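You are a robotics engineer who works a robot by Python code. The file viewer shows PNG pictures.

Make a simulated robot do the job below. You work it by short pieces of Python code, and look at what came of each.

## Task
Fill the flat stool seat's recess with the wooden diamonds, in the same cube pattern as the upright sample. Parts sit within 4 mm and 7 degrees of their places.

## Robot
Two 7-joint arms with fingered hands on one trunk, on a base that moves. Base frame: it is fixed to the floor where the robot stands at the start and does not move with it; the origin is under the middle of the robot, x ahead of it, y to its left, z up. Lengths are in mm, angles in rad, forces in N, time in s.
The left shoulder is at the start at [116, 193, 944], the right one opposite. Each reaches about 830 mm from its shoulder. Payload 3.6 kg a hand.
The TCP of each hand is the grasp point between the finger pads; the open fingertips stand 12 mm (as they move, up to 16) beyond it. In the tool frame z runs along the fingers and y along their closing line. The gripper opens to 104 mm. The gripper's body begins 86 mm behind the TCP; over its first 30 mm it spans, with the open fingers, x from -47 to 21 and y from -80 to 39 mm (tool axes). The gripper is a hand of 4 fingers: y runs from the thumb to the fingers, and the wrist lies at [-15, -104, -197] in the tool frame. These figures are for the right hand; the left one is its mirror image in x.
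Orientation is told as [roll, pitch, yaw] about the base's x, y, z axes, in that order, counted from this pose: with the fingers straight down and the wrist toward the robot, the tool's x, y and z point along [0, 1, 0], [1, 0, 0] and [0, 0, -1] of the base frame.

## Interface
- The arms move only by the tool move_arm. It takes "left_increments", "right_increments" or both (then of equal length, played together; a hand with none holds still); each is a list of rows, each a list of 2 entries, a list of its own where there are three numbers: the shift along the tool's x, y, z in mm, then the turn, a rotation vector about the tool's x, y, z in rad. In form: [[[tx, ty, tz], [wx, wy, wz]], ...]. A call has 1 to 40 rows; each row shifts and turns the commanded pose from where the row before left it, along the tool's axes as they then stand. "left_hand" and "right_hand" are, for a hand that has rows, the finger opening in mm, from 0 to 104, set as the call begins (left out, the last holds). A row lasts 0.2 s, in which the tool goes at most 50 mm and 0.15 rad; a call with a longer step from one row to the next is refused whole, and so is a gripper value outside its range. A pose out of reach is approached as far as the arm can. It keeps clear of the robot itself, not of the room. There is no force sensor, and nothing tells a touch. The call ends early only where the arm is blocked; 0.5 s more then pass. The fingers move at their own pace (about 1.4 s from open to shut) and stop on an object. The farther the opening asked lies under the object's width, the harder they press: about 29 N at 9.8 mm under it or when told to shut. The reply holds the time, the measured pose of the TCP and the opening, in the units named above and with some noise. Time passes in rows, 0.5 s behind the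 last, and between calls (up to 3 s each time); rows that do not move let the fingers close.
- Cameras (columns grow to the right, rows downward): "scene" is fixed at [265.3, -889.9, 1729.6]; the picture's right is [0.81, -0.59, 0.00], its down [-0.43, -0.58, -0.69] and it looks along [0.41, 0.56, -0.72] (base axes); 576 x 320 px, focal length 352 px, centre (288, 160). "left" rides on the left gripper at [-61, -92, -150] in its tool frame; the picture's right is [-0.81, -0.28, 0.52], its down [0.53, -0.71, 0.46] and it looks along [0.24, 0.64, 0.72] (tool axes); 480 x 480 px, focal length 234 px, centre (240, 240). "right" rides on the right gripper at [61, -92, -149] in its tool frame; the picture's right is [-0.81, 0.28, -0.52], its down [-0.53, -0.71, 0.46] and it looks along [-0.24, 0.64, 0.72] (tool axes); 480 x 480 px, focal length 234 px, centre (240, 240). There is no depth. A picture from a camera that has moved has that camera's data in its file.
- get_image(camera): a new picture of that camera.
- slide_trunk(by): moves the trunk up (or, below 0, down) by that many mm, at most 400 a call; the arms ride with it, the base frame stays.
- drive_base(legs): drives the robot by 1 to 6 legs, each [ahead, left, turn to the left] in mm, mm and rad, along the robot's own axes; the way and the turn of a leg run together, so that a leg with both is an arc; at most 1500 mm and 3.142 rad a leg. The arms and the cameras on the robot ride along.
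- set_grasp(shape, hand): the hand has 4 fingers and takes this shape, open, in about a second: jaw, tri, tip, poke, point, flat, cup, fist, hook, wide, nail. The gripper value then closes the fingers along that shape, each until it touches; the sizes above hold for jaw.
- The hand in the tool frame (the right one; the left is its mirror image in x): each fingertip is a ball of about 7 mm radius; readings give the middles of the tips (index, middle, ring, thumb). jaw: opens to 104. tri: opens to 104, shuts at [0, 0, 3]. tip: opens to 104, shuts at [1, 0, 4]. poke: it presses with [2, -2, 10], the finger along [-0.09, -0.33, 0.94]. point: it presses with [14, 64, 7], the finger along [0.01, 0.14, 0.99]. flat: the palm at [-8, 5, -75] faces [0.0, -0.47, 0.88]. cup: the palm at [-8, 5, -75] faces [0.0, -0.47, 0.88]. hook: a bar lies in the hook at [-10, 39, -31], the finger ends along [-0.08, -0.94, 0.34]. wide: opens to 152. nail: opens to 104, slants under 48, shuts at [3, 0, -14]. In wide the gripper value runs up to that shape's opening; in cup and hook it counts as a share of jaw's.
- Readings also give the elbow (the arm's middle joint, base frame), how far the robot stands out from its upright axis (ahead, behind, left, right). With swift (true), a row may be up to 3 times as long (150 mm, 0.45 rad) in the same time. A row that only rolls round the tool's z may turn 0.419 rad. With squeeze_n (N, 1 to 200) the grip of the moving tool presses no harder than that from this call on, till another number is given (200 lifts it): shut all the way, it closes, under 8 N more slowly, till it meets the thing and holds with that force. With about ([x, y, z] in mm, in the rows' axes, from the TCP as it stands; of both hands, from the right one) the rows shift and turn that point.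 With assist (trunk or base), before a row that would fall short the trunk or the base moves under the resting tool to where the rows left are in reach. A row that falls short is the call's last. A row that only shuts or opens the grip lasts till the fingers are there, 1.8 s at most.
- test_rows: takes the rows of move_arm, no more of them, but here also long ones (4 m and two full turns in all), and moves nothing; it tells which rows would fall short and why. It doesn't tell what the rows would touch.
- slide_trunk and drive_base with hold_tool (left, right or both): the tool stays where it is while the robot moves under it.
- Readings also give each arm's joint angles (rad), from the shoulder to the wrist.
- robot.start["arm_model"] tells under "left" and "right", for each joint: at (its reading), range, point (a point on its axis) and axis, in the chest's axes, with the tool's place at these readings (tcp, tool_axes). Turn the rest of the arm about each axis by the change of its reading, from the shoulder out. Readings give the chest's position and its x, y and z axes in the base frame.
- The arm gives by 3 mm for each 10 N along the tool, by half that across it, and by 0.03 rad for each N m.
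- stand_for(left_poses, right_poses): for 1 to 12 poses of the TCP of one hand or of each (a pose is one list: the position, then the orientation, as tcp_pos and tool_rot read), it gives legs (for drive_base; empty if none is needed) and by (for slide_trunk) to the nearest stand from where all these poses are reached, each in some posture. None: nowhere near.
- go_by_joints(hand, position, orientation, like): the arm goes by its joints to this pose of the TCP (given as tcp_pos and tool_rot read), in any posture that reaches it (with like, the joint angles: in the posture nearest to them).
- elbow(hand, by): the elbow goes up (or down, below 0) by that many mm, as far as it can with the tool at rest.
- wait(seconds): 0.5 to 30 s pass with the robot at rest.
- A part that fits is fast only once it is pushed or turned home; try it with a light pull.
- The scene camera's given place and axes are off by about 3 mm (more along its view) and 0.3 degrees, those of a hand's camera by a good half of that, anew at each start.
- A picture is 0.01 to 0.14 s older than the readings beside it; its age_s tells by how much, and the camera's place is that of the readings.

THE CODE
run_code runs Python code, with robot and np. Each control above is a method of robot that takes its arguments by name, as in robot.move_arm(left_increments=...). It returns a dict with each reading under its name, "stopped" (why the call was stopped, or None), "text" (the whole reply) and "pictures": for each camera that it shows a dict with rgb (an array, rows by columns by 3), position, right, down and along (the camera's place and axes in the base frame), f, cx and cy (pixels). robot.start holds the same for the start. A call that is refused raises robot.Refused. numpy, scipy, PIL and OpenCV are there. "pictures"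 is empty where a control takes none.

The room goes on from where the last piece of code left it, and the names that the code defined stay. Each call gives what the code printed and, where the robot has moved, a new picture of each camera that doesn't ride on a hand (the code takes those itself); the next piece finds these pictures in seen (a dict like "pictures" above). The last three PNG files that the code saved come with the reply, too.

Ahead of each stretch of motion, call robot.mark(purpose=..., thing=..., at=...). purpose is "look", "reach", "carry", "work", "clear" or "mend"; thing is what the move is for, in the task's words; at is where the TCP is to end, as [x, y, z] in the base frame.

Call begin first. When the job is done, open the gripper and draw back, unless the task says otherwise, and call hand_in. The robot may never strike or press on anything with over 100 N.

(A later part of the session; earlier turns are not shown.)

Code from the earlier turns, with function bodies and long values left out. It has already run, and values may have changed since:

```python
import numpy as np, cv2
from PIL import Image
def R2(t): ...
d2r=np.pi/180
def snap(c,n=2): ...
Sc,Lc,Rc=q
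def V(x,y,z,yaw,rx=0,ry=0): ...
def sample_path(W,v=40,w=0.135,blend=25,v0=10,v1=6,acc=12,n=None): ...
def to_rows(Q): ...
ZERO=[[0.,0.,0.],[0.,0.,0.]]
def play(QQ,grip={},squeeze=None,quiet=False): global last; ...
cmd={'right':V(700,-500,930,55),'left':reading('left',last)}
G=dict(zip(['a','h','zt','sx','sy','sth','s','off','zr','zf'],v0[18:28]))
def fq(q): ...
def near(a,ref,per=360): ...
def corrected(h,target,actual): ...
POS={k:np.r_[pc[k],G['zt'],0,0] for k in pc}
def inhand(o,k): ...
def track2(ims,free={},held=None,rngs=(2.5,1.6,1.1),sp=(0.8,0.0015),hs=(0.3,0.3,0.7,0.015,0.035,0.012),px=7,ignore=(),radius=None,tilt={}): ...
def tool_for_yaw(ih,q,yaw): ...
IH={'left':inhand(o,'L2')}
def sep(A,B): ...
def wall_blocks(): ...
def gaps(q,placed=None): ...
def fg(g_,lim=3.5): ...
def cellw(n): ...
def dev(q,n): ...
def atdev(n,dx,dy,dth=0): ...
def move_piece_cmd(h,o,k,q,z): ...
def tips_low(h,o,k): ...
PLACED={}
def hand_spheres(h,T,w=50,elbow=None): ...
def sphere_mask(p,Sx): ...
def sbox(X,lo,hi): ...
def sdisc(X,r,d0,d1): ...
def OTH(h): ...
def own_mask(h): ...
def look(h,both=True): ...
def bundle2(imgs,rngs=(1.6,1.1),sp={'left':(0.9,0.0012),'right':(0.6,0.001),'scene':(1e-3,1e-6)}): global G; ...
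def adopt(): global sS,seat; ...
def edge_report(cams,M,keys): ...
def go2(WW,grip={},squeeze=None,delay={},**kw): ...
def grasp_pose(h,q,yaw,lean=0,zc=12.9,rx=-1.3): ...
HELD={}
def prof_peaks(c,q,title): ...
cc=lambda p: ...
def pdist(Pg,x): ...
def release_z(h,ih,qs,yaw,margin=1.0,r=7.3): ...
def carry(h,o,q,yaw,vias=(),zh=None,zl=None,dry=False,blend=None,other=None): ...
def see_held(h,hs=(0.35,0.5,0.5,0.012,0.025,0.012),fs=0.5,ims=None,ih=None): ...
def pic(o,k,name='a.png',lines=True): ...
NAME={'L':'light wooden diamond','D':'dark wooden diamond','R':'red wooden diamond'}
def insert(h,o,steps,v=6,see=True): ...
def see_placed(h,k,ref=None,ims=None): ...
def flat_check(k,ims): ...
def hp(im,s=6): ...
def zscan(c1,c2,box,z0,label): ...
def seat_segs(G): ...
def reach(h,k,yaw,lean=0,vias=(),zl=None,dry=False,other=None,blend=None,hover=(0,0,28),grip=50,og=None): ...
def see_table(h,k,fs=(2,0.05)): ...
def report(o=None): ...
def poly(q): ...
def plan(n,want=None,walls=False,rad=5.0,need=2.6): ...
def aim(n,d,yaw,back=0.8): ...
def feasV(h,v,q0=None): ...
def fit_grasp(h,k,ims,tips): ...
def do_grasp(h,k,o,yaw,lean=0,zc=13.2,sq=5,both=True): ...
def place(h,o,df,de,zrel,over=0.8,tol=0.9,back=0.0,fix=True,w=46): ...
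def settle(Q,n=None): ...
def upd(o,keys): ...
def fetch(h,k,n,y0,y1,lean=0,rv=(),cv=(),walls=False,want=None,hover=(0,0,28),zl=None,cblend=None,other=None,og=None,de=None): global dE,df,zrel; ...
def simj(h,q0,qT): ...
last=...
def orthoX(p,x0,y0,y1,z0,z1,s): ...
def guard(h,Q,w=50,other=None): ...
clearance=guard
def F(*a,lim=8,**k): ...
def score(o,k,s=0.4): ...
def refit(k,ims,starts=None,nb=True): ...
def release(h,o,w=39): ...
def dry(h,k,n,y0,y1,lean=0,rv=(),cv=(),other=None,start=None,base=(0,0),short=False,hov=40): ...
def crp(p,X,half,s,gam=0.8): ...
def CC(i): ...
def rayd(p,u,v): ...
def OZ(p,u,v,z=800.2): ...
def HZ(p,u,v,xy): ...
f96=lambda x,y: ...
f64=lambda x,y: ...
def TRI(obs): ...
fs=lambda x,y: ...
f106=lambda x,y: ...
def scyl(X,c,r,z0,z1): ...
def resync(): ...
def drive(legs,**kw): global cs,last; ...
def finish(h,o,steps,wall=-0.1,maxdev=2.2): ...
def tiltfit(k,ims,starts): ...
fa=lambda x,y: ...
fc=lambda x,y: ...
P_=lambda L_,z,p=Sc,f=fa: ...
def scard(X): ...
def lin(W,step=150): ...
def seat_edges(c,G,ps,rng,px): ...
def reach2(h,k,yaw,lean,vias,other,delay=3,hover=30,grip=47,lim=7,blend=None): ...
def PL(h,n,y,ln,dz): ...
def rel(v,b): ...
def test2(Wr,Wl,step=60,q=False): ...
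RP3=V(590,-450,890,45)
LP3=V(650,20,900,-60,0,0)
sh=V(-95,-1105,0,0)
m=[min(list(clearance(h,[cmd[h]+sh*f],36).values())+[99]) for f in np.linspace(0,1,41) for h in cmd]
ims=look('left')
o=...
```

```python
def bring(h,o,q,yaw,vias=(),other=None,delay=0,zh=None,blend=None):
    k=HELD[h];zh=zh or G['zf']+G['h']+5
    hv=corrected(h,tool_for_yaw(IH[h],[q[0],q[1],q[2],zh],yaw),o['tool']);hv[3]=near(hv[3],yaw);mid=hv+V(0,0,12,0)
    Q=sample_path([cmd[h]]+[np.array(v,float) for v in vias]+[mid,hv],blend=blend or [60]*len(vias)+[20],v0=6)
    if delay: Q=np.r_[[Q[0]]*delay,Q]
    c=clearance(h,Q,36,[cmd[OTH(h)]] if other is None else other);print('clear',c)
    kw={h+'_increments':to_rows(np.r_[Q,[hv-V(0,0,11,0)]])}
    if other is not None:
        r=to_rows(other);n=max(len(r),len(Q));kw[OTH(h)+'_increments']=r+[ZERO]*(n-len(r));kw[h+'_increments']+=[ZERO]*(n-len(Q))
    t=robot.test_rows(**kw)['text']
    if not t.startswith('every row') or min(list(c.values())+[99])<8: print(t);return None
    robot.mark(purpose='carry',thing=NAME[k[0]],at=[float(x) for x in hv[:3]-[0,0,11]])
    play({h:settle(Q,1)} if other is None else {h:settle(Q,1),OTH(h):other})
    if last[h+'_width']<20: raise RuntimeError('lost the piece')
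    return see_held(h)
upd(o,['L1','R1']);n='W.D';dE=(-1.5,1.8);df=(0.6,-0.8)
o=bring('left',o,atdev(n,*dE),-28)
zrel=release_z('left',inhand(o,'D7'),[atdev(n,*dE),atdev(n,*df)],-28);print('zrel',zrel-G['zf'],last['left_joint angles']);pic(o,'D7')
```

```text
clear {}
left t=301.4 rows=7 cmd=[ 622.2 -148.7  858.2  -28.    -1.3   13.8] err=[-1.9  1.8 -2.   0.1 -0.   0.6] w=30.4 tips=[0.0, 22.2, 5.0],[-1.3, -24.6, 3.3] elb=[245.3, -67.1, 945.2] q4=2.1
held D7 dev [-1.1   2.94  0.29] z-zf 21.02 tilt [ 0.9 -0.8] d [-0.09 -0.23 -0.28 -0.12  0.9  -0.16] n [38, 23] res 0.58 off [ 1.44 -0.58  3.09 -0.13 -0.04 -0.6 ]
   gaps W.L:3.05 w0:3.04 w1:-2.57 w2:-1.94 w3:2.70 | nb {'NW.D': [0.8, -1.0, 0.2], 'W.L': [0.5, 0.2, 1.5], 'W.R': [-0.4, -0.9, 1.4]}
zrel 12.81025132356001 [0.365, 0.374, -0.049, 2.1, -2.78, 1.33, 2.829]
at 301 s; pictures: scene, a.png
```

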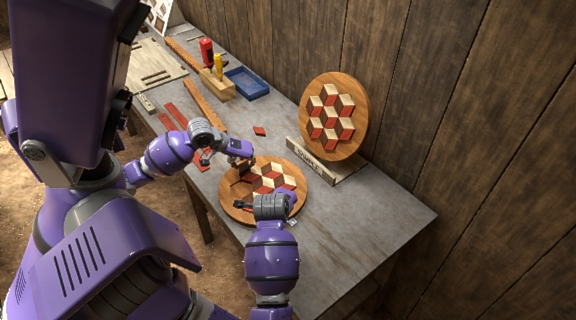

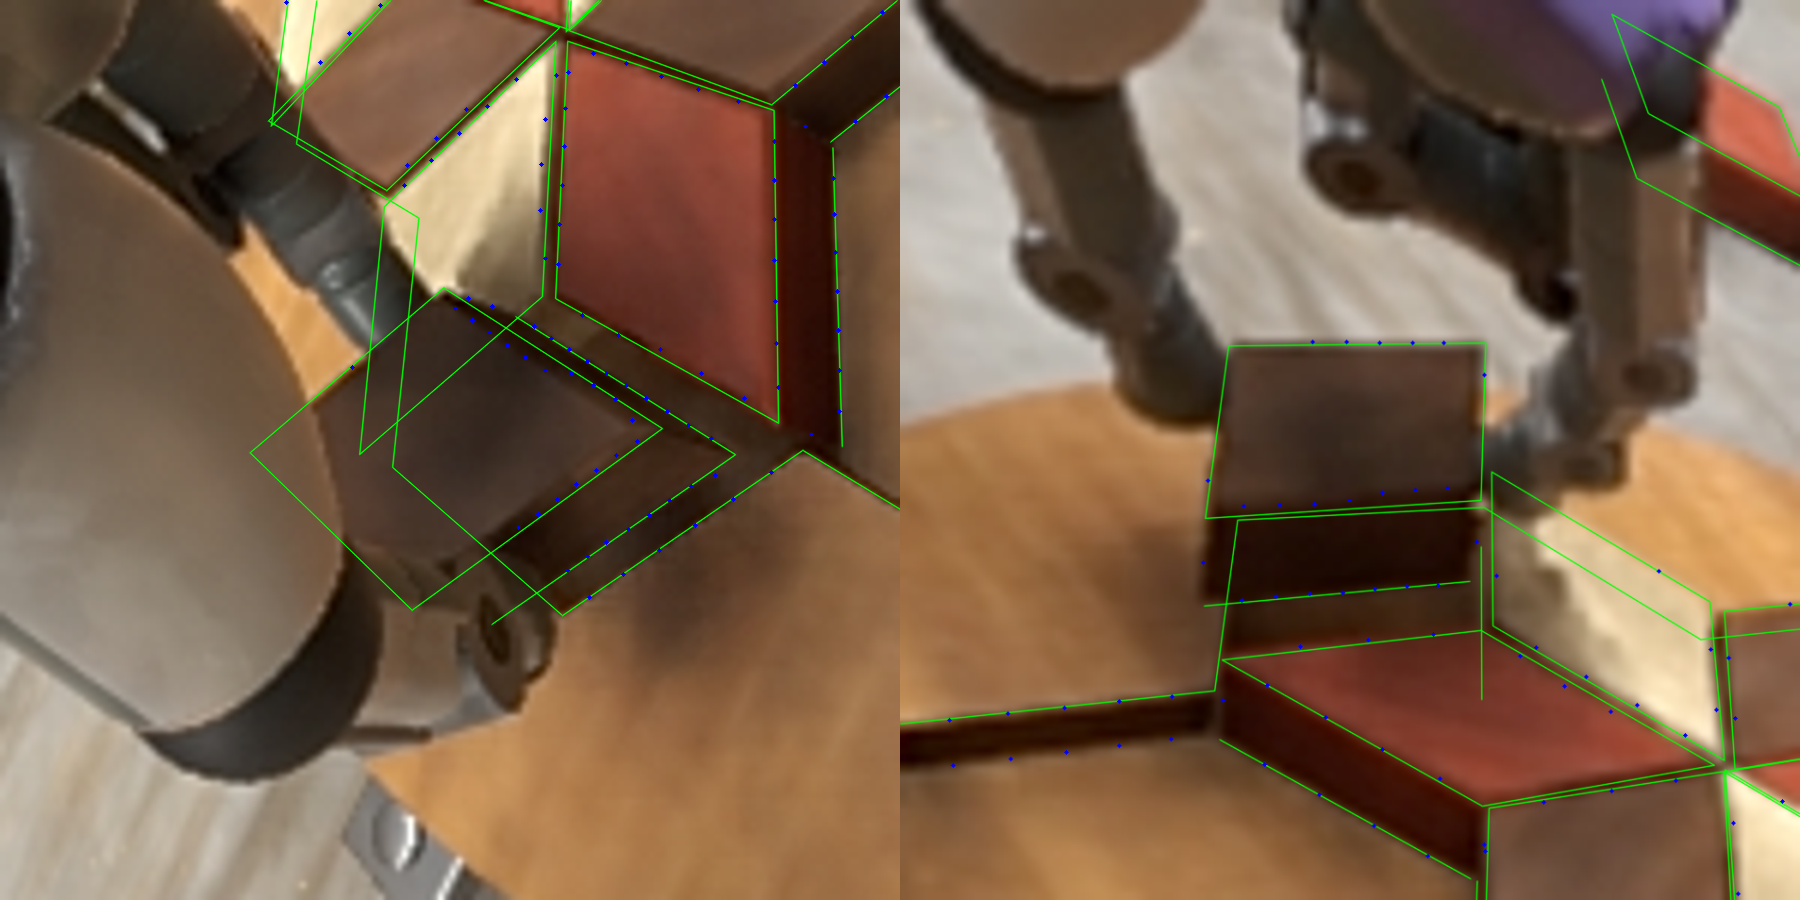

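```python
zrel=G['zf']+11.5
o=insert('left',o,[(atdev(n,-1.4,2.3),zrel+0.5),(atdev(n,0.8,-1.4),zrel)]);pic(o,'D7')
```

```text
left t=303.1 rows=7 cmd=[ 624.2 -152.9  848.7  -28.3   -1.3   13.8] err=[-2.1  1.1 -1.5 -0.1  0.3 -0. ] w=31.0 tips=[0.0, 22.2, 5.0],[-0.9, -25.3, 2.8] elb=[245.8, -68.6, 945.2] q4=2.073
held D7 dev [ 0.08 -1.87  1.11] z-zf 11.74 tilt [-0.6 -0.4] d [-0.04 -0.28 -0.04 -0.27 -0.2  -1.56] n [26, 14] res 0.57 off [ 2.07 -0.36  2.64  0.06 -0.12 -0.16]
   gaps W.L:0.10 W.R:0.25 w0:1.88 w1:1.81 w2:1.34 w3:2.11 | nb {'NW.D': [0.8, -1.0, 0.2], 'C.D': [1.4, -0.6, 0.0], 'W.L': [0.5, 0.2, 1.5], 'W.R': [-0.7, -1.2, 1.3]}
at 303 s; pictures: scene, a.png
```

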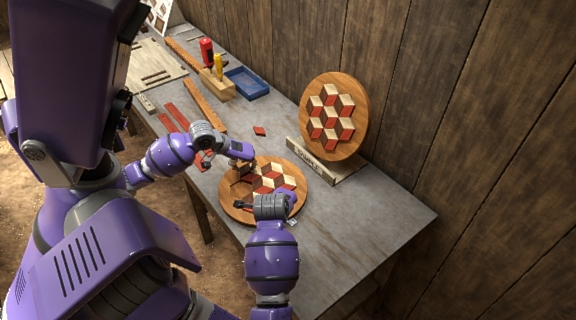

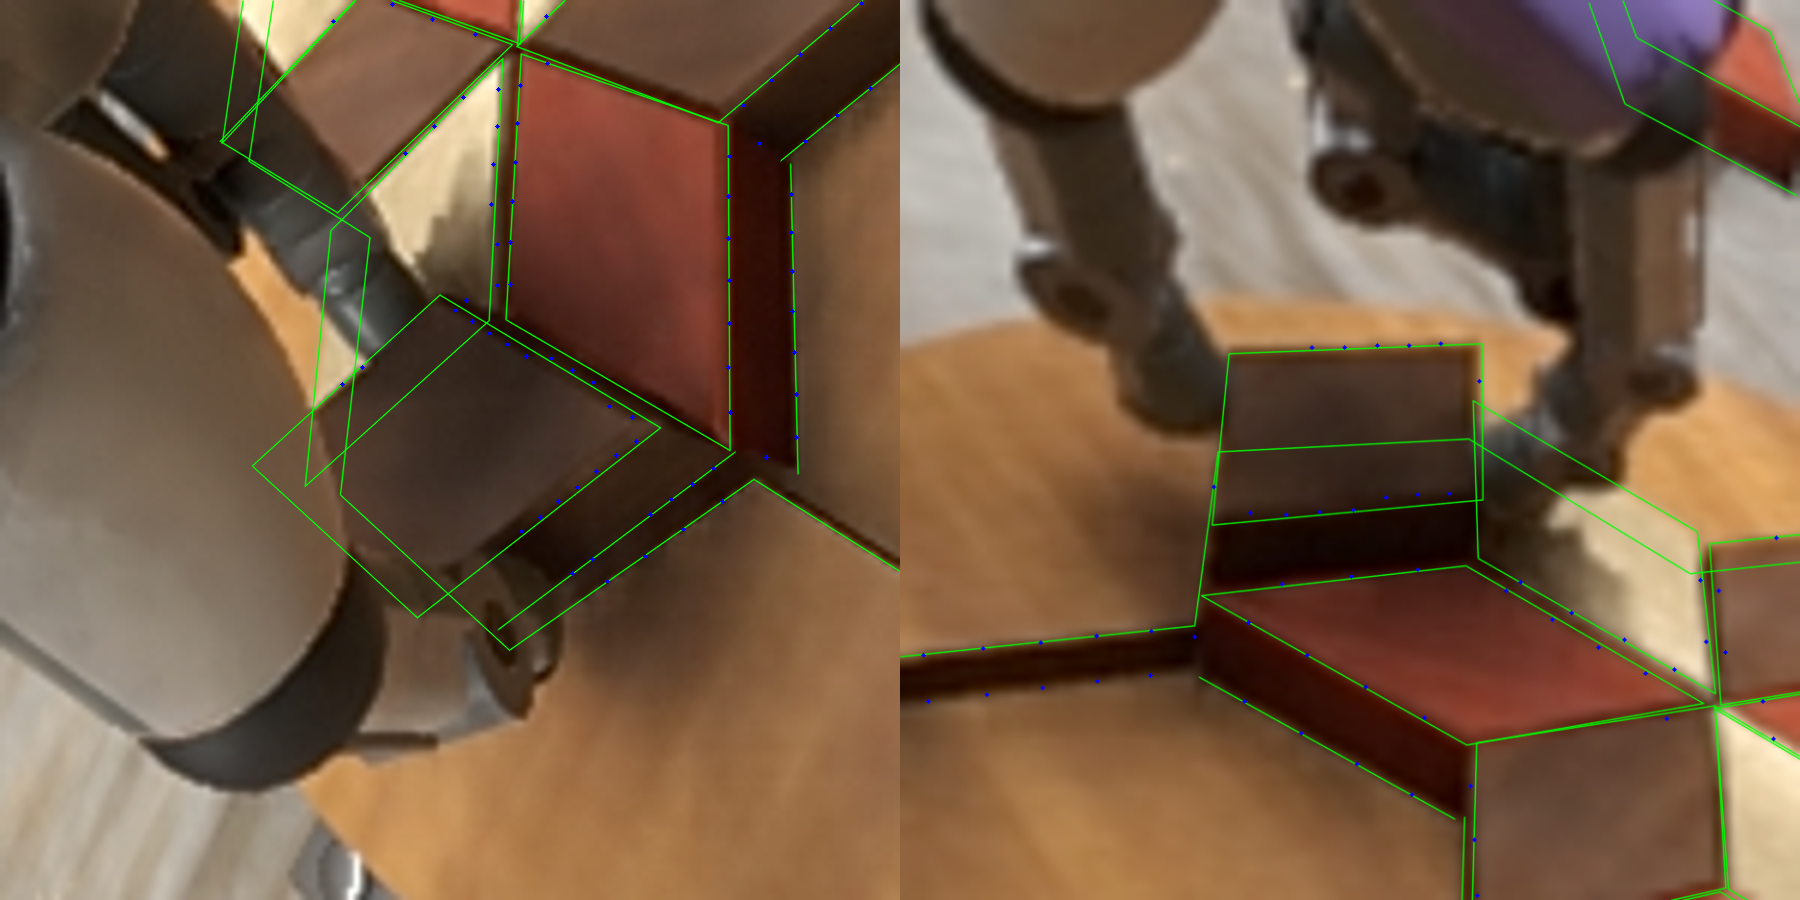

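```python
o=release('left',o)
```

```text
left t=304.4 rows=1 cmd=[ 624.2 -152.9  848.7  -28.3   -1.3   13.8] err=[-2.1  1.1 -1.5 -0.1  0.3 -0. ] w=39.0 tips=[-0.1, 26.8, 3.6],[0.4, -28.6, 2.9] elb=[245.8, -68.6, 945.2] q4=2.073
placed D7 W.D dev [ 0.36 -1.07  1.03] n [12, 8] res 0.27 sd [0.36 0.42 0.01] gaps W.L:0.19 W.R:1.03 w0:1.23 w1:1.05 w2:1.20 w3:1.93
flat? D7 dev [-0.72 -2.08  1.31] z-zf 0.72 tilt [0.2 0.2] sd [0.56 1.33 0.76] res 0.2
at 304 s; pictures: scene, a.png
```

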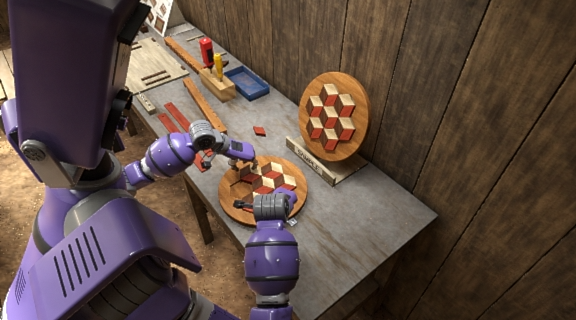

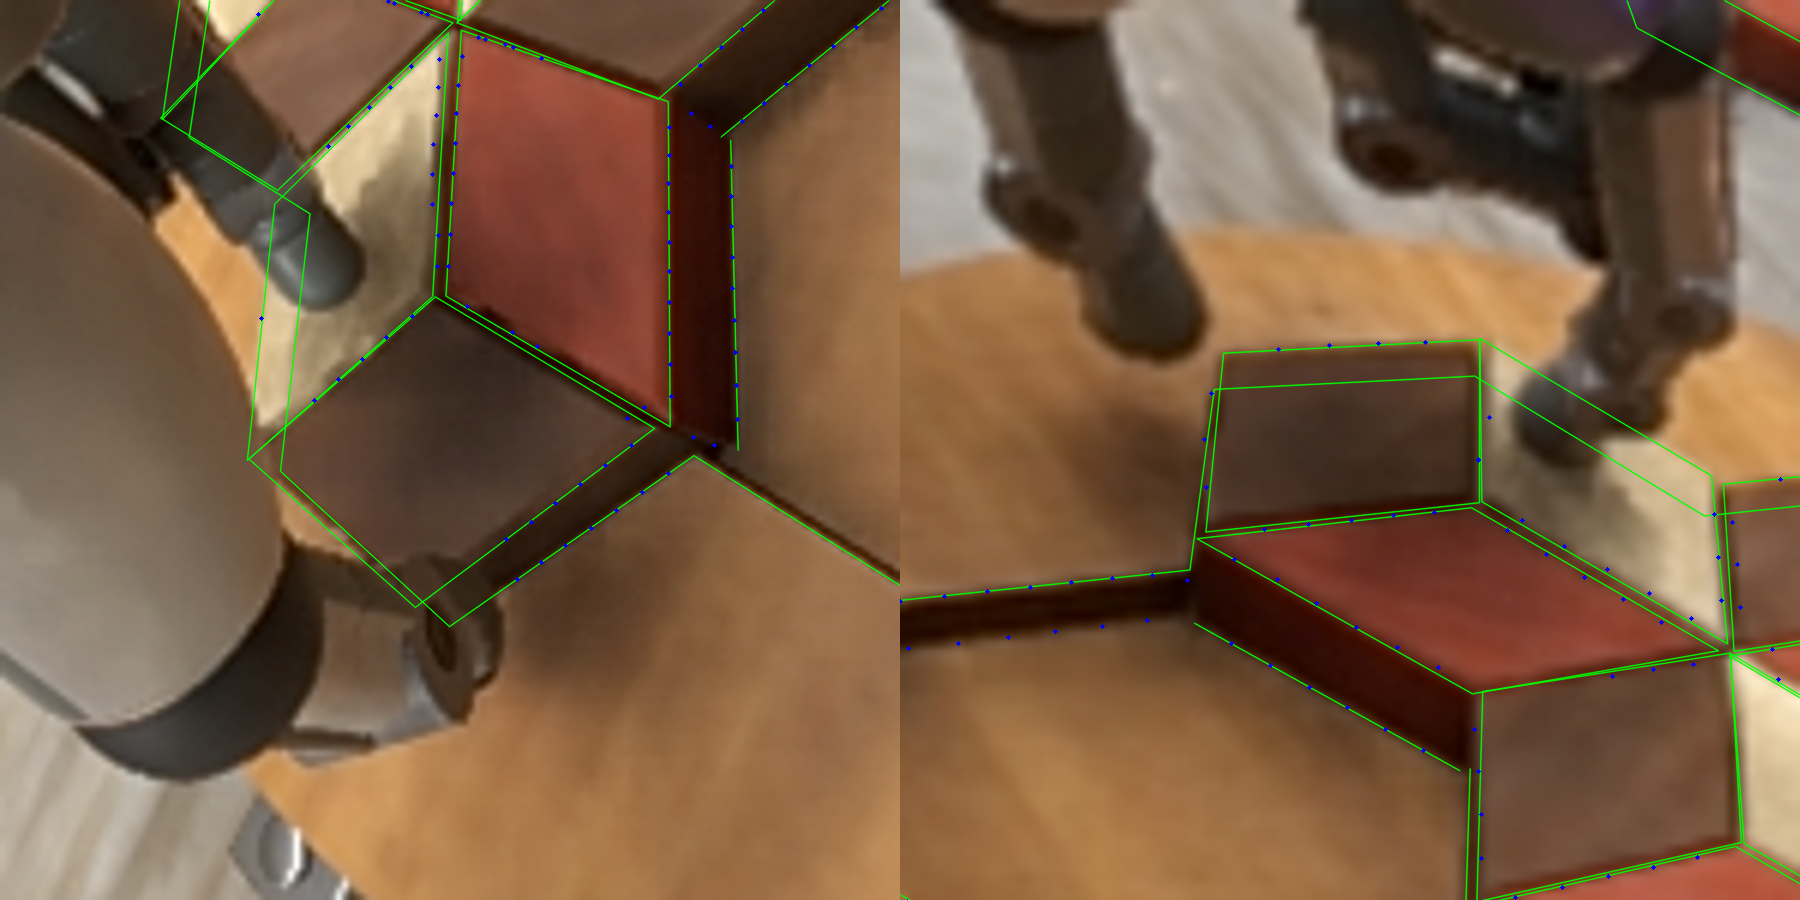

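```python
n='SW.L';df,dE=plan(n,(1.2,-0.6))
ims=look('right');o=track2(ims,held=('L7',IH['right']),hs=(0.35,0.5,0.5,0.012,0.04,0.012),sp=(1.5,0.003));print(np.r_[o['d'][:3],np.degrees(o['d'][3:])].round(2),o['res']['L7'],o['n']['L7'],(cmd['right']-o['tool']).round(2))
LP3=V(610,30,905,-60,0,0)
QL=sample_path([cmd['left'],cmd['left']+V(0,0,40,0),LP3],blend=22)
robot.mark(purpose='clear',thing=NAME['D'],at=[float(x) for x in LP3[:3]])
o=bring('right',o,atdev(n,-4.0,0.3),32,other=QL,delay=4)
zrel=release_z('right',inhand(o,'L7'),[atdev(n,-4,0.3),atdev(n,*df)],32);print('zrel',zrel-G['zf']);pic(o,'L7')
```

```text
SW.L final [ 1.2 -0.6] C.R:1.22 C.D:1.10 W.R:-1.70 SE.L:1.03 SE.D:1.36 W.D:0.46 w2:1.87 w3:1.87 | entry [-3.63  0.69] W.R:1.84 SE.D:2.66 w2:3.27 w3:0.31
[-0.22  0.01 -0.21  0.39  0.25  0.05] 0.24901773436302302 [33, 0] [ 2.07 -0.97  0.84  0.1   0.44  0.04]
clear {}
right t=307.4 rows=14 cmd=[ 590.1 -206.8  857.4   31.8   -1.     6.1] err=[ 0.2 -0.3 -1.2 -0.1 -0.1  0.1] w=31.8 tips=[0.1, 23.3, 4.1],[-0.7, -23.9, 3.8] elb=[376.5, -537.9, 970.3] q4=1.667
left t=307.4 rows=14 cmd=[610.  30. 905. -60.   0.   0.] err=[-2.   2.1  0.2  0.1 -0.1  0.3] w=39.0 tips=[-0.1, 26.8, 3.6],[0.4, -28.6, 2.9] elb=[298.2, 45.8, 1037.9] q4=1.47
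held L7 dev [-2.76 -0.18  0.53] z-zf 22.36 tilt [0.6 0.5] d [-0.13  0.11 -0.08 -0.09  0.62 -0.49] n [33, 21] res 0.18 off [ 0.83 -0.43  0.13  0.08  0.21 -0.14]
   gaps W.R:1.79 SE.D:1.81 w2:3.24 w3:1.19 | nb {'C.L': [1.0, -0.3, 0.6], 'C.R': [0.2, -0.3, 0.2], 'C.D': [1.4, -0.6, 0.0], 'W.L': [0.5, 0.2, 1.5], 'W.R': [-0.7, -1.2, 1.3], 'SE.L': [1.6, -0.2, 0.1], 'SE.D': [2.0, -0.6, 0.0], 'W.D': [0.9, -1.0, 0.7]}
zrel 11.061394984119374
at 307 s; pictures: scene, a.png
```

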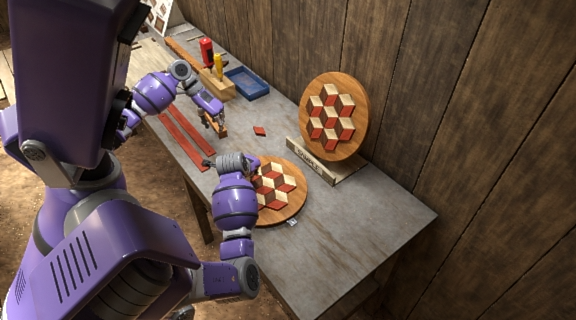

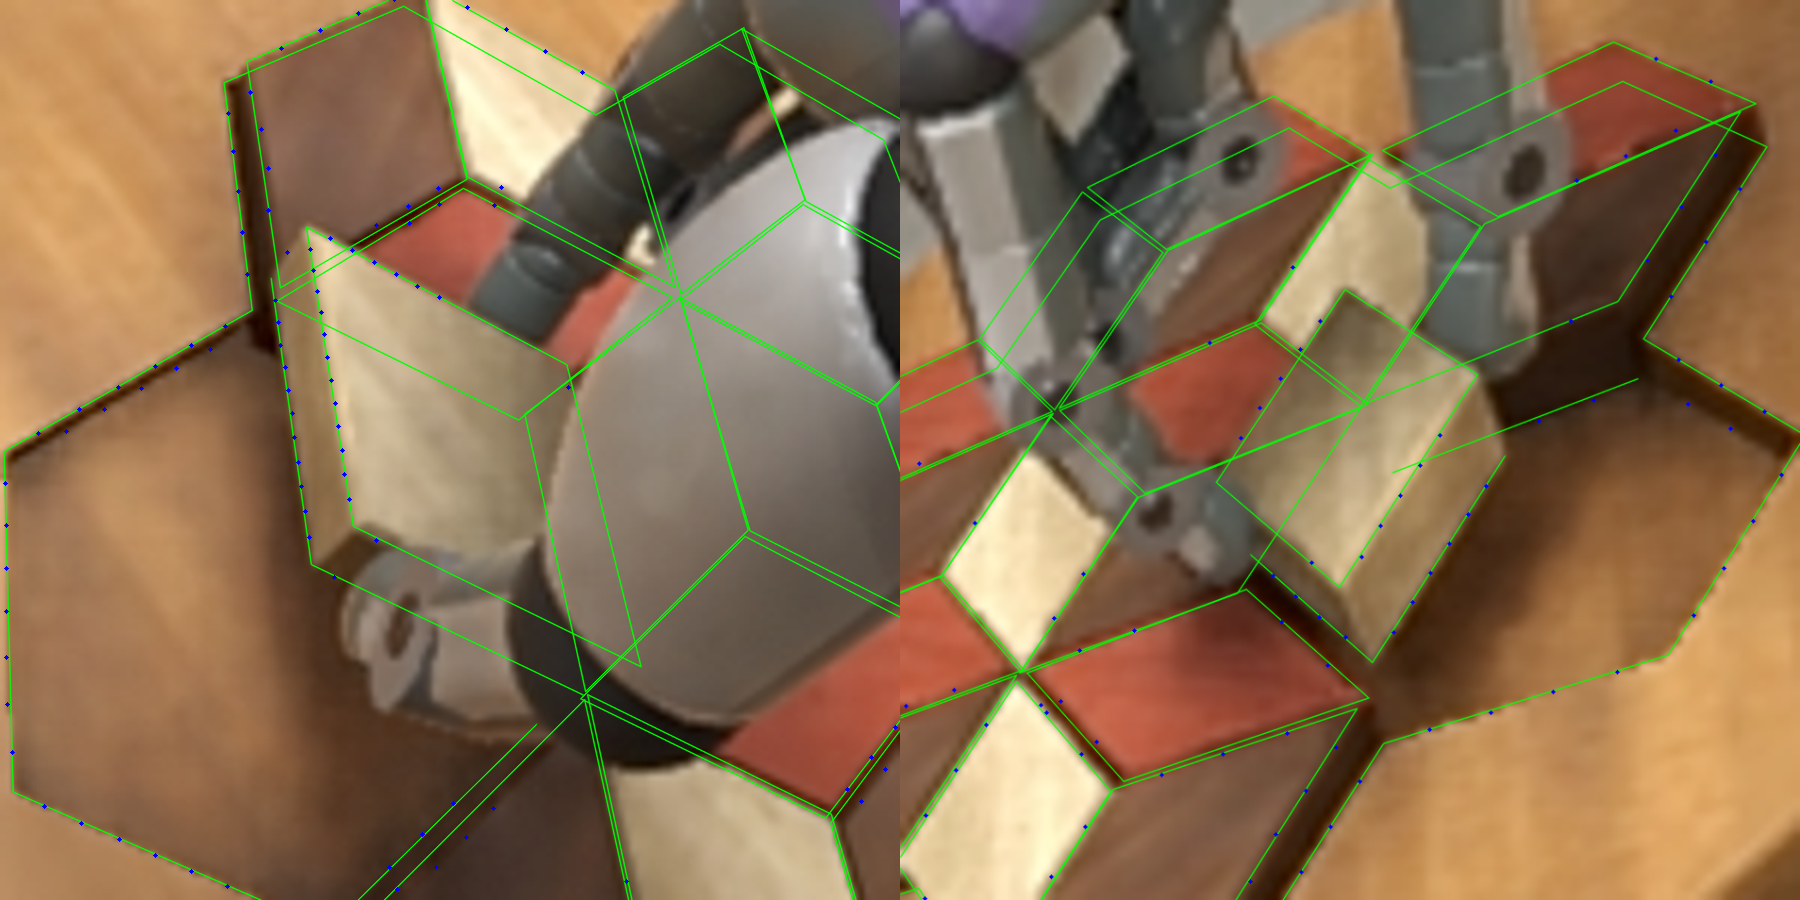

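```python
o=finish('right',o,[((-3.3,0.2),zrel+0.5),((1.7,-0.7),zrel+0.1)],wall=0.7)
```

```text
right t=308.9 rows=7 cmd=[ 594.6 -207.2  846.2   31.2   -1.     6.1] err=[-1.   1.9 -0.3 -0.  -0.2  0.2] w=31.8 tips=[0.1, 23.3, 4.1],[-0.7, -23.9, 3.8] elb=[373.7, -534.7, 968.5] q4=1.632
held L7 dev [1.61 0.06 0.07] z-zf 11.2 tilt [0.4 0.2] d [-0.11  0.07 -0.26 -0.01  0.28 -0.58] n [31, 17] res 0.16 off [ 0.97 -1.27  0.25  0.1   0.35 -0.11]
   gaps C.R:1.88 C.D:1.06 W.R:-2.35 SE.L:1.17 SE.D:2.09 W.D:0.93 w2:1.86 w3:1.86 | nb {'C.L': [1.0, -0.3, 0.6], 'C.R': [0.2, -0.3, 0.2], 'C.D': [1.4, -0.6, 0.0], 'W.L': [0.5, 0.2, 1.5], 'W.R': [-0.7, -1.2, 1.3], 'SE.L': [1.6, -0.2, 0.1], 'SE.D': [1.9, -0.6, -0.0], 'W.D': [1.5, -0.8, 0.6]}
right t=310.2 rows=1 cmd=[ 594.6 -207.2  846.2   31.2   -1.     6.1] err=[-1.1  2.  -0.1 -0.  -0.2  0.2] w=38.4 tips=[0.4, 27.6, 4.3],[-0.3, -27.5, 3.5] elb=[373.7, -534.7, 968.5] q4=1.632
placed L7 SW.L dev [-3.75 -0.79  2.31] n [33, 17] res 0.22 sd [0.14 0.21 0.  ] gaps C.R:3.39 W.R:3.17 SE.D:1.26 w3:1.82
flat? L7 dev [-4.02 -0.74  2.63] z-zf 0.48 tilt [0.7 0.3] sd [0.5  0.82 0.57] res 0.23
at 310 s; pictures: scene, a.png
```

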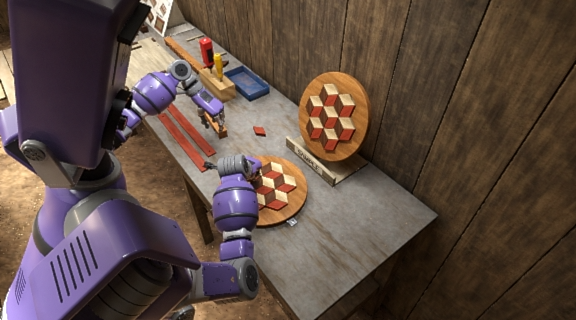

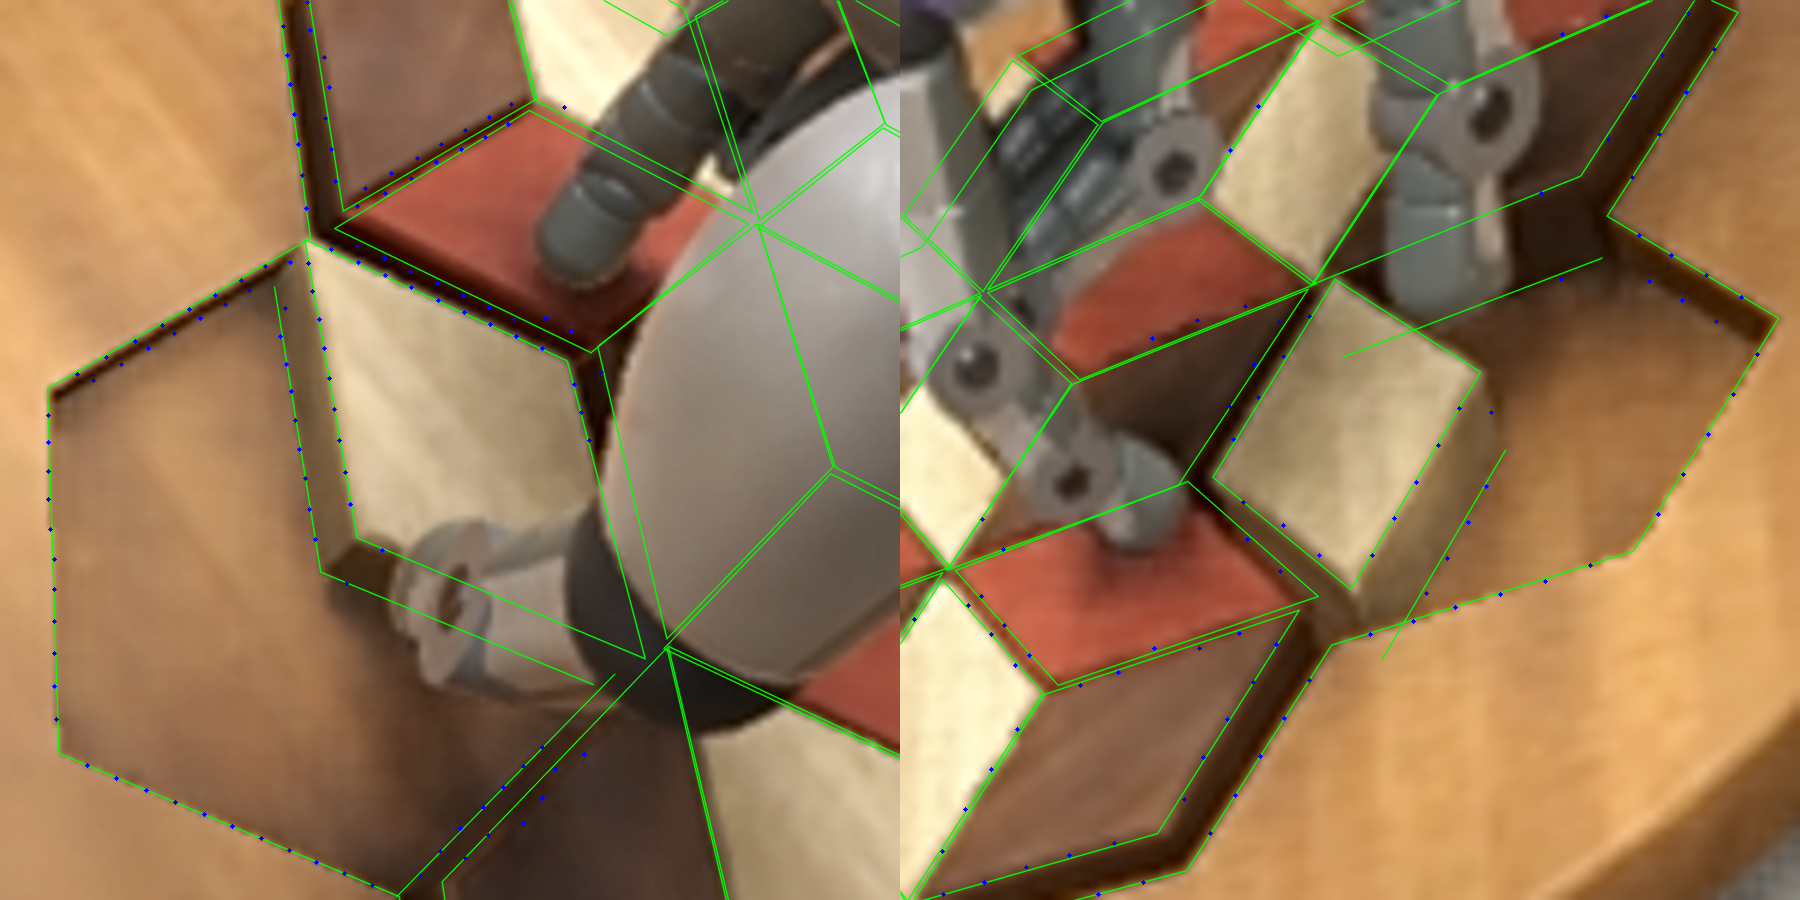

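```python
POS['R1'][:3]=atdev('W.R',1.2,-0.8,0.5);POS['D7'][:3]=atdev('W.D',0.6,-0.8,0.7)
TR3=V(595,-540,905,5,0,0);upR=cmd['right']+V(0,0,40,0);up=V(0,0,40,0)
for b in [(265,230,0),(265,280,0),(265,330,0),(240,300,0)]:
    R_=lambda v:rel(v,b)
    for ln in (0,10):
        gL=grasp_pose('left',POS['D6'],-59,ln,13.3);gR=grasp_pose('right',POS['R3'],-18,0,13.3)
        print(b,ln,test2([cmd['right'],upR,TR3,R_(gR+up),R_(gR),R_(gR+2*up)],[cmd['left'],cmd['left']+V(0,0,1,0),R_(gL+2*up),R_(gL),R_(gL+2*up),cmd['left']],step=120))
print(clearance('right',[gR,gR+up],50),clearance('left',[gL,gL+up],50))
for b in [(150,-390,0),(150,-415,0),(150,-440,0)]:
    R_=lambda v:rel(v,b)
    for ln in (0,10):
        out=[]
        for dy in (0,5):
            out.append(test2([cmd['right'],upR,R_(V(570,-480,900,40))],[cmd['left'],cmd['left']+V(0,0,1,0),cmd['left'],cmd['left']+V(0,0,1,0),R_(PL('left','SW.D',-28,ln,35)+V(0,0,0,dy)),R_(PL('left','SW.D',-28,ln,8)+V(0,0,0,dy))],step=100)[0][:70])
        print(b,ln,out)
    print(test2([cmd['right'],upR,R_(PL('right','SW.R',32,0,35)),R_(PL('right','SW.R',32,0,8))],[cmd['left'],cmd['left']+V(0,0,1,0)]))
```

```text
(265, 230, 0) 0 ['left hand would fall short: row 4, 5 (row 4: the arm is stretched; short by 60.0 mm and 0.0 rad; another posture of the arm r']
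(265, 230, 0) 10 ['every row is in reach']
(265, 280, 0) 0 ['left hand would fall short: row 5 (row 5: the arm is stretched; short by 10.0 mm and 0.0 rad; another posture of the arm reac']
(265, 280, 0) 10 ['every row is in reach']
(265, 330, 0) 0 ['every row is in reach']
(265, 330, 0) 10 ['every row is in reach']
(240, 300, 0) 0 ['left hand would fall short: row 5, 6 (row 5: the arm is stretched; short by 68.0 mm and 0.0 rad; another posture of the arm r']
(240, 300, 0) 10 ['every row is in reach']
{} {'wall': 55, 'tray': 53, 'jig': 42}
(150, -390, 0) 0 ['every row is in reach', 'every row is in reach']
(150, -390, 0) 10 ['every row is in reach', 'every row is in reach']
['every row is in reach']
(150, -415, 0) 0 ['every row is in reach', 'every row is in reach']
(150, -415, 0) 10 ['every row is in reach', 'every row is in reach']
['every row is in reach']
(150, -440, 0) 0 ['every row is in reach', 'every row is in reach']
(150, -440, 0) 10 ['every row is in reach', 'every row is in reach']
['every row is in reach']
at 310 s; pictures: scene
```

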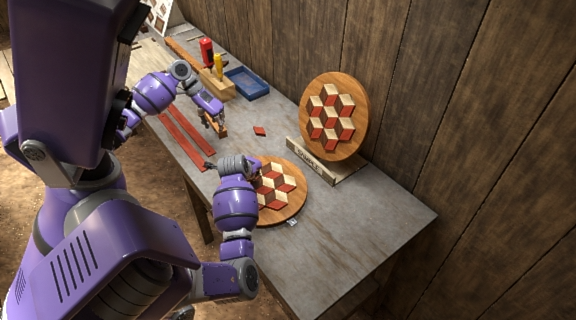

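```python
QR=sample_path([cmd['right'],cmd['right']+V(0,0,45,0),TR3],blend=25);t=robot.test_rows(right_increments=to_rows(QR))['text'];print(t[:100],clearance('right',QR,50,[cmd['left']]));assert t.startswith('every')
sh=V(100,672,0,0);m=[min(list(clearance(h,[v+sh*f],50).values())+[99]) for f in np.linspace(0,1,41) for h,v in (('right',TR3),('left',cmd['left']))];print(min(m));assert min(m)>25
robot.mark(purpose='clear',thing=NAME['L'],at=[float(x) for x in TR3[:3]]);play({'right':QR},{'right':50})
robot.mark(purpose='reach',thing=NAME['D'],at=[907.,537.,819.]);drive([[94,673,0]])
ims=look('left');Image.fromarray(np.hstack([p['rgb'] for p in ims])).resize((1920,960),Image.LANCZOS).save('b.png')
o=track2(ims,free={k:(2,0.04) for k in ['D6','R3']},rngs=(3,2,1.2),px=5,sp=(1.2,0.002));o['ims']=ims
for k in ['D6','R3']: print(k,fq(o['ps'][k]),fq(POS[k]),o['n'][k],round(o['res'][k],2))
```

```text
every row is in reach
right fingertips at the last pose, as now bent (base frame): [[621.0, -537.0,  {}
31
right t=313.1 rows=12 cmd=[ 595. -540.  905.    5.    0.    0.] err=[-1.  -1.2 -0.8 -0.  -0.5  0.3] w=49.1 tips=[0.2, 32.8, 4.1],[0.3, -32.5, 3.4] elb=[292.6, -752.5, 997.7] q4=2.269
base [236.6   112.9    -0.012] chest [269.3, 108.9, 1242.9] stopped stopped in leg 1: the robot was blocked (the scanner: something stands in the base's way); the commanded pose is now the measured one t 321.9 {'right': array([667.7, -55.9, 904.4,   5.1,   0. ,   0. ]), 'left': array([680.5, 514.2, 906.2, -59.6,   0. ,   0. ])}
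Traceback (most recent call last):
  File "code147", line 4, in <module>
    robot.mark(purpose='reach',thing=NAME['D'],at=[907.,537.,819.]);drive([[94,673,0]])
                                                                    ~~~~~^^^^^^^^^^^^^^
  File "code114", line 9, in drive
    if r['stopped']: raise RuntimeError(r['text'])
                     ^^^^^^^^^^^^^^^^^^^^^^^^^^^^^
RuntimeError: time_s: 321.9
left_tcp_pos: [678.9, 513.8, 905.0]
left_tool_rot: [0.007, -0.002, -1.041]
left_width: 39.0
left_shape: tip
left_fingertips: [[-0.1, 26.8, 3.6], [8.2, -2.8, -48.2], [24.2, -6.5, -56.3], [0.4, -28.6, 2.9]]
left_joint angles: [0.609, 0.805, 0.209, 1.47, -1.798, 1.634, 1.993]
left_elbow: [366.3, 530.6, 1034.7]
right_tcp_pos: [666.9, -55.6, 904.4]
right_tool_rot: [0.006, -0.009, 0.089]
right_width: 49.1
right_shape: tip
right_fingertips: [[0.2, 32.8, 4.1], [-7.4, -3.6, -46.9], [-25.4, -7.5, -55.5], [0.3, -32.5, 3.4]]
right_joint angles: [0.606, 0.679, -0.483, 2.269, 0.37, -1.503, 0.67]
right_elbow: [365.2, -268.2, 997.4]
trunk travel left (down, up): [-463.0, 73.0]
robot x, y, heading: [236.6, 112.9, -0.012]
stands out: [495.0, 260.0, 575.0, 452.0]
chest position: [269.3, 108.9, 1242.9]
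chest axes: [[0.9304, -0.0077, -0.3664], [0.0083, 1.0, 0.0], [0.3664, -0.003, 0.9304]]
stopped in leg 1: the robot was blocked (the scanner: something stands in the base's way); the commanded pose is now the measured one
at 322 s; pictures: scene
```

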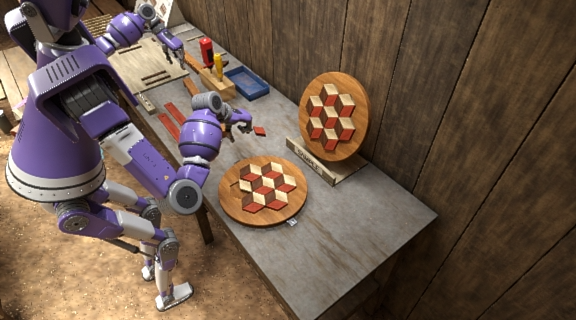

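```python
s=snap('scene');s2=dict(Sc);s2['rgb']=s['rgb'];s2.pop('f32',None)
Image.fromarray(s['rgb']).crop((130,170,250,320)).resize((960,1200),Image.LANCZOS).save('a.png')
print([OZ(Sc,u,v,0).round() for u,v in [(205.3,244.5),(213,241)]])
ims=look('right');o=track2(ims,free={k:(2,0.04) for k in ['D6','R3']},rngs=(3,2,1.2),px=5,sp=(1.2,0.002));o['ims']=ims
for k in ['D6','R3']: print(k,fq(o['ps'][k]),fq(POS[k]),o['n'][k],round(o['res'][k],2))
Image.fromarray(np.hstack([p['rgb'] for p in ims])).resize((1920,960),Image.LANCZOS).save('b.png')
for b in [(200,300,0),(200,350,0),(200,400,0),(240,400,0),(265,430,0)]:
    R_=lambda v:rel(v,b)
    for ln in (10,16):
        gL=grasp_pose('left',POS['D6'],-59,ln,13.3);far=V(15,0,0,0)
        print(b,ln,[test2([cmd['right'],cmd['right']+V(0,0,1,0)],[cmd['left'],R_(gL+2*up+f),R_(gL+f),R_(gL+2*up+f),cmd['left']],step=80)[0][:80] for f in (0*far,far)])
dry('right','R3','SW.R',-18,32)
```

```text
[array([485., 197.,   0.]), array([530., 192.,   0.])]
D6 (906.86,535.79) th=0.47 z=801.51 (906.04,537.88) th=0.55 z=801.51 [0, 9] 0.24
R3 (783.07,13.67) th=102.76 z=801.51 (783.77,13.63) th=102.34 z=801.51 [33, 10] 0.24
(200, 300, 0) 10 ['left hand would fall short: row 4, 5, 6 (row 4: the arm is stretched; short by 5', 'left hand would fall short: row 5, 6, 7 (row 5: the arm is stretched; short by 2']
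(200, 300, 0) 16 ['left hand would fall short: row 5 (row 5: the arm is stretched; short by 28.0 mm', 'left hand would fall short: row 6, 7 (row 6: the arm is stretched; short by 70.0']
(200, 350, 0) 10 ['left hand would fall short: row 6, 7 (row 6: the arm is stretched; short by 56.0', 'left hand would fall short: row 5, 6, 7 (row 5: the arm is stretched; short by 1']
(200, 350, 0) 16 ['left hand would fall short: row 6 (row 6: the arm is stretched; short by 5.0 mm ', 'left hand would fall short: row 6, 7 (row 6: the arm is stretched; short by 48.0']
(200, 400, 0) 10 ['left hand would fall short: row 6 (row 6: the arm is stretched; short by 40.0 mm', 'left hand would fall short: row 5, 6, 7 (row 5: the arm is stretched; short by 8']
(200, 400, 0) 16 ['every row is in reach', 'left hand would fall short: row 6 (row 6: the arm is stretched; short by 35.0 mm']
(240, 400, 0) 10 ['every row is in reach', 'every row is in reach']
(240, 400, 0) 16 ['every row is in reach', 'every row is in reach']
(265, 430, 0) 10 ['every row is in reach', 'every row is in reach']
(265, 430, 0) 16 ['every row is in reach', 'every row is in reach']
right R3 SW.R -18 32 0 rows 7 {} | ['every row is in reach']
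at 322 s; pictures: scene, a.png, b.png
```

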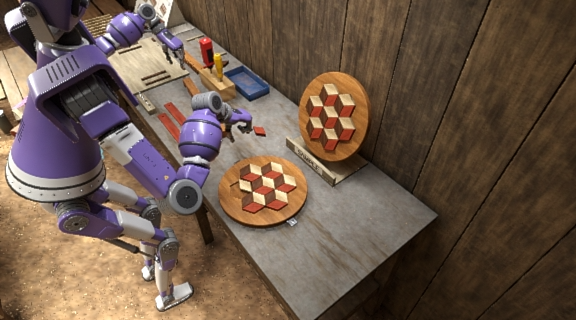

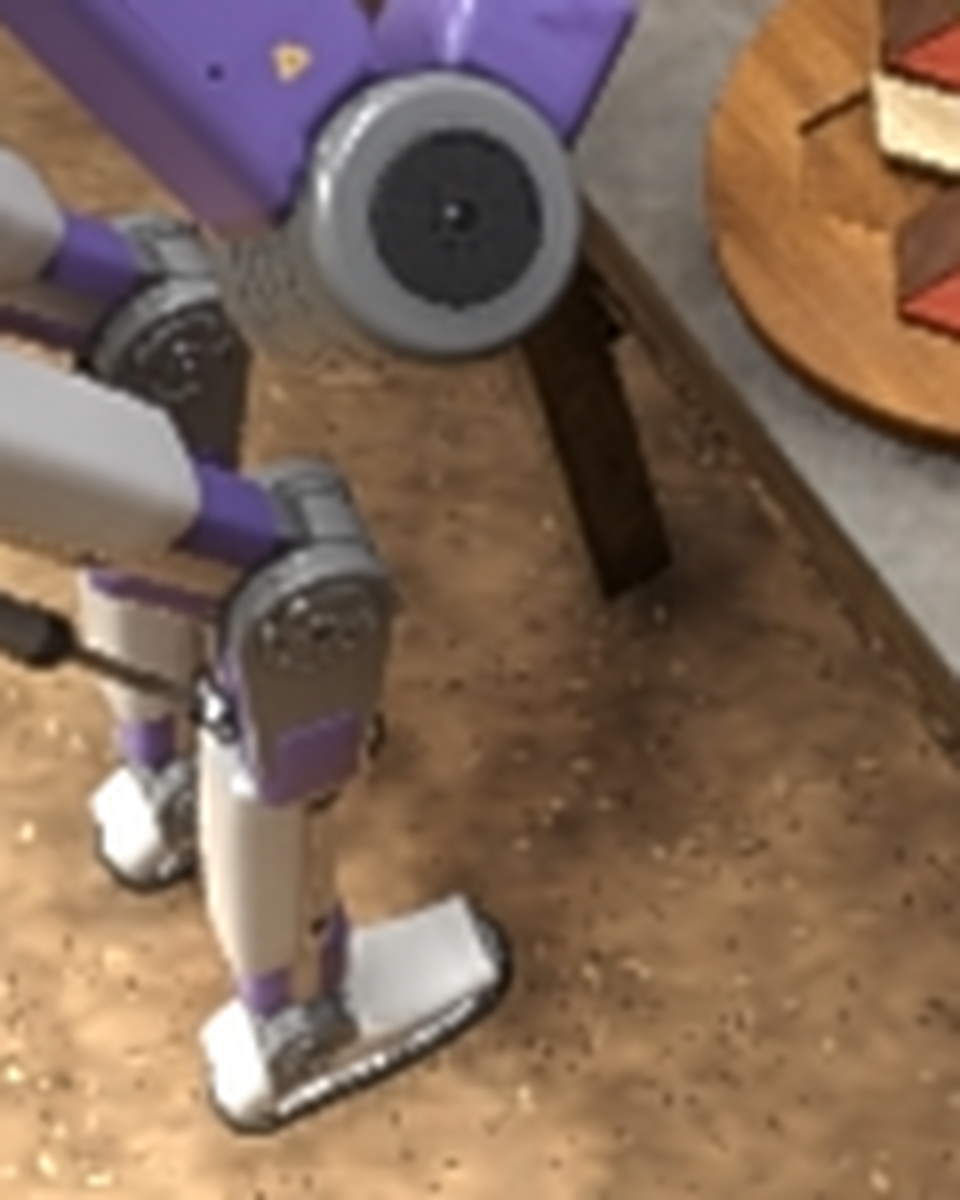

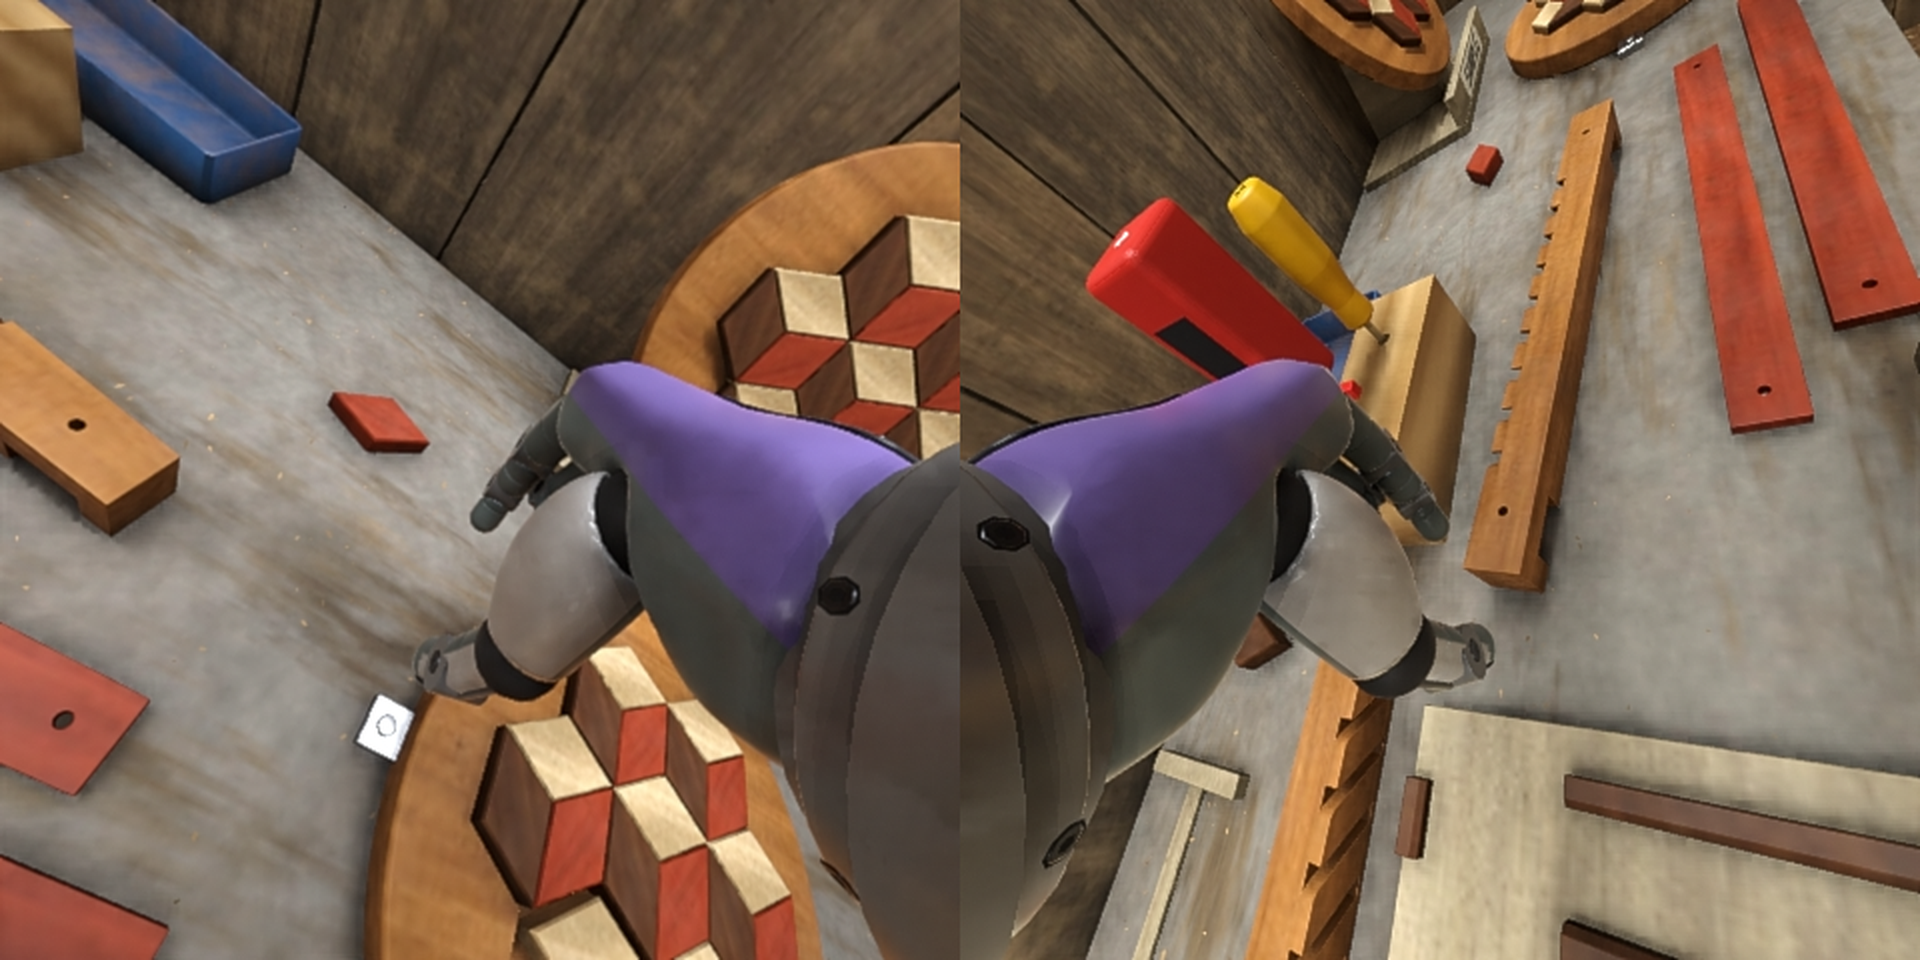

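```python
upd(o,['R3'])
robot.mark(purpose='reach',thing=NAME['R'],at=[785.,13.,819.])
o=reach2('right','R3',-17,0,[],None,delay=0,hover=28,grip=50);pic(o,'R3','c.png')
assert o['n']['R3'][0]>=14 and o['res']['R3']<0.45
o=do_grasp('right','R3',o,-17,0,zc=12.9);pic(o,'R3','b.png')
```

```text
clear {}
right t=323.7 rows=8 cmd=[785.3  11.7 847.  -17.2  -1.1   0.2] err=[-0.5 -0.2  0.5  0.1 -0.3  0.6] w=49.1 tips=[0.2, 32.8, 4.1],[0.3, -32.5, 3.4] elb=[450.8, -137.7, 972.4] q4=1.658
hover R3 (784.12,14.50) th=102.15 z=801.51 n [31, 10] res 0.1 off [ 0.02 -1.61 -0.59  0.11  0.31 -0.64]
right t=324.7 rows=3 cmd=[786.1  11.7 817.8 -17.7  -1.   -0.6] err=[-0.6  1.1  0.5 -0.   0.1  0.4] w=49.1 tips=[0.2, 32.8, 4.1],[0.3, -32.5, 3.4] elb=[449.5, -135.5, 969.8] q4=1.58
right t=326.2 rows=1 cmd=[786.1  11.7 817.8 -17.7  -1.   -0.6] err=[-1.   0.9  0.2 -0.   0.1  0.4] w=31.6 tips=[0.3, 22.5, 4.3],[-0.3, -24.7, 2.7] elb=[445.9, -135.3, 969.0] q4=1.58
grasp R3 off [ 1.   -0.55 -0.45  0.05  0.1  -0.41] (783.69,14.16) th=102.10 z=801.51 moved [-0.43 -0.35] -0.05 inhand [ 1.42 -2.22 16.67] tips [12.8, 13.5] [23, 3] 0.12
at 326 s; pictures: scene, c.png, b.png
```

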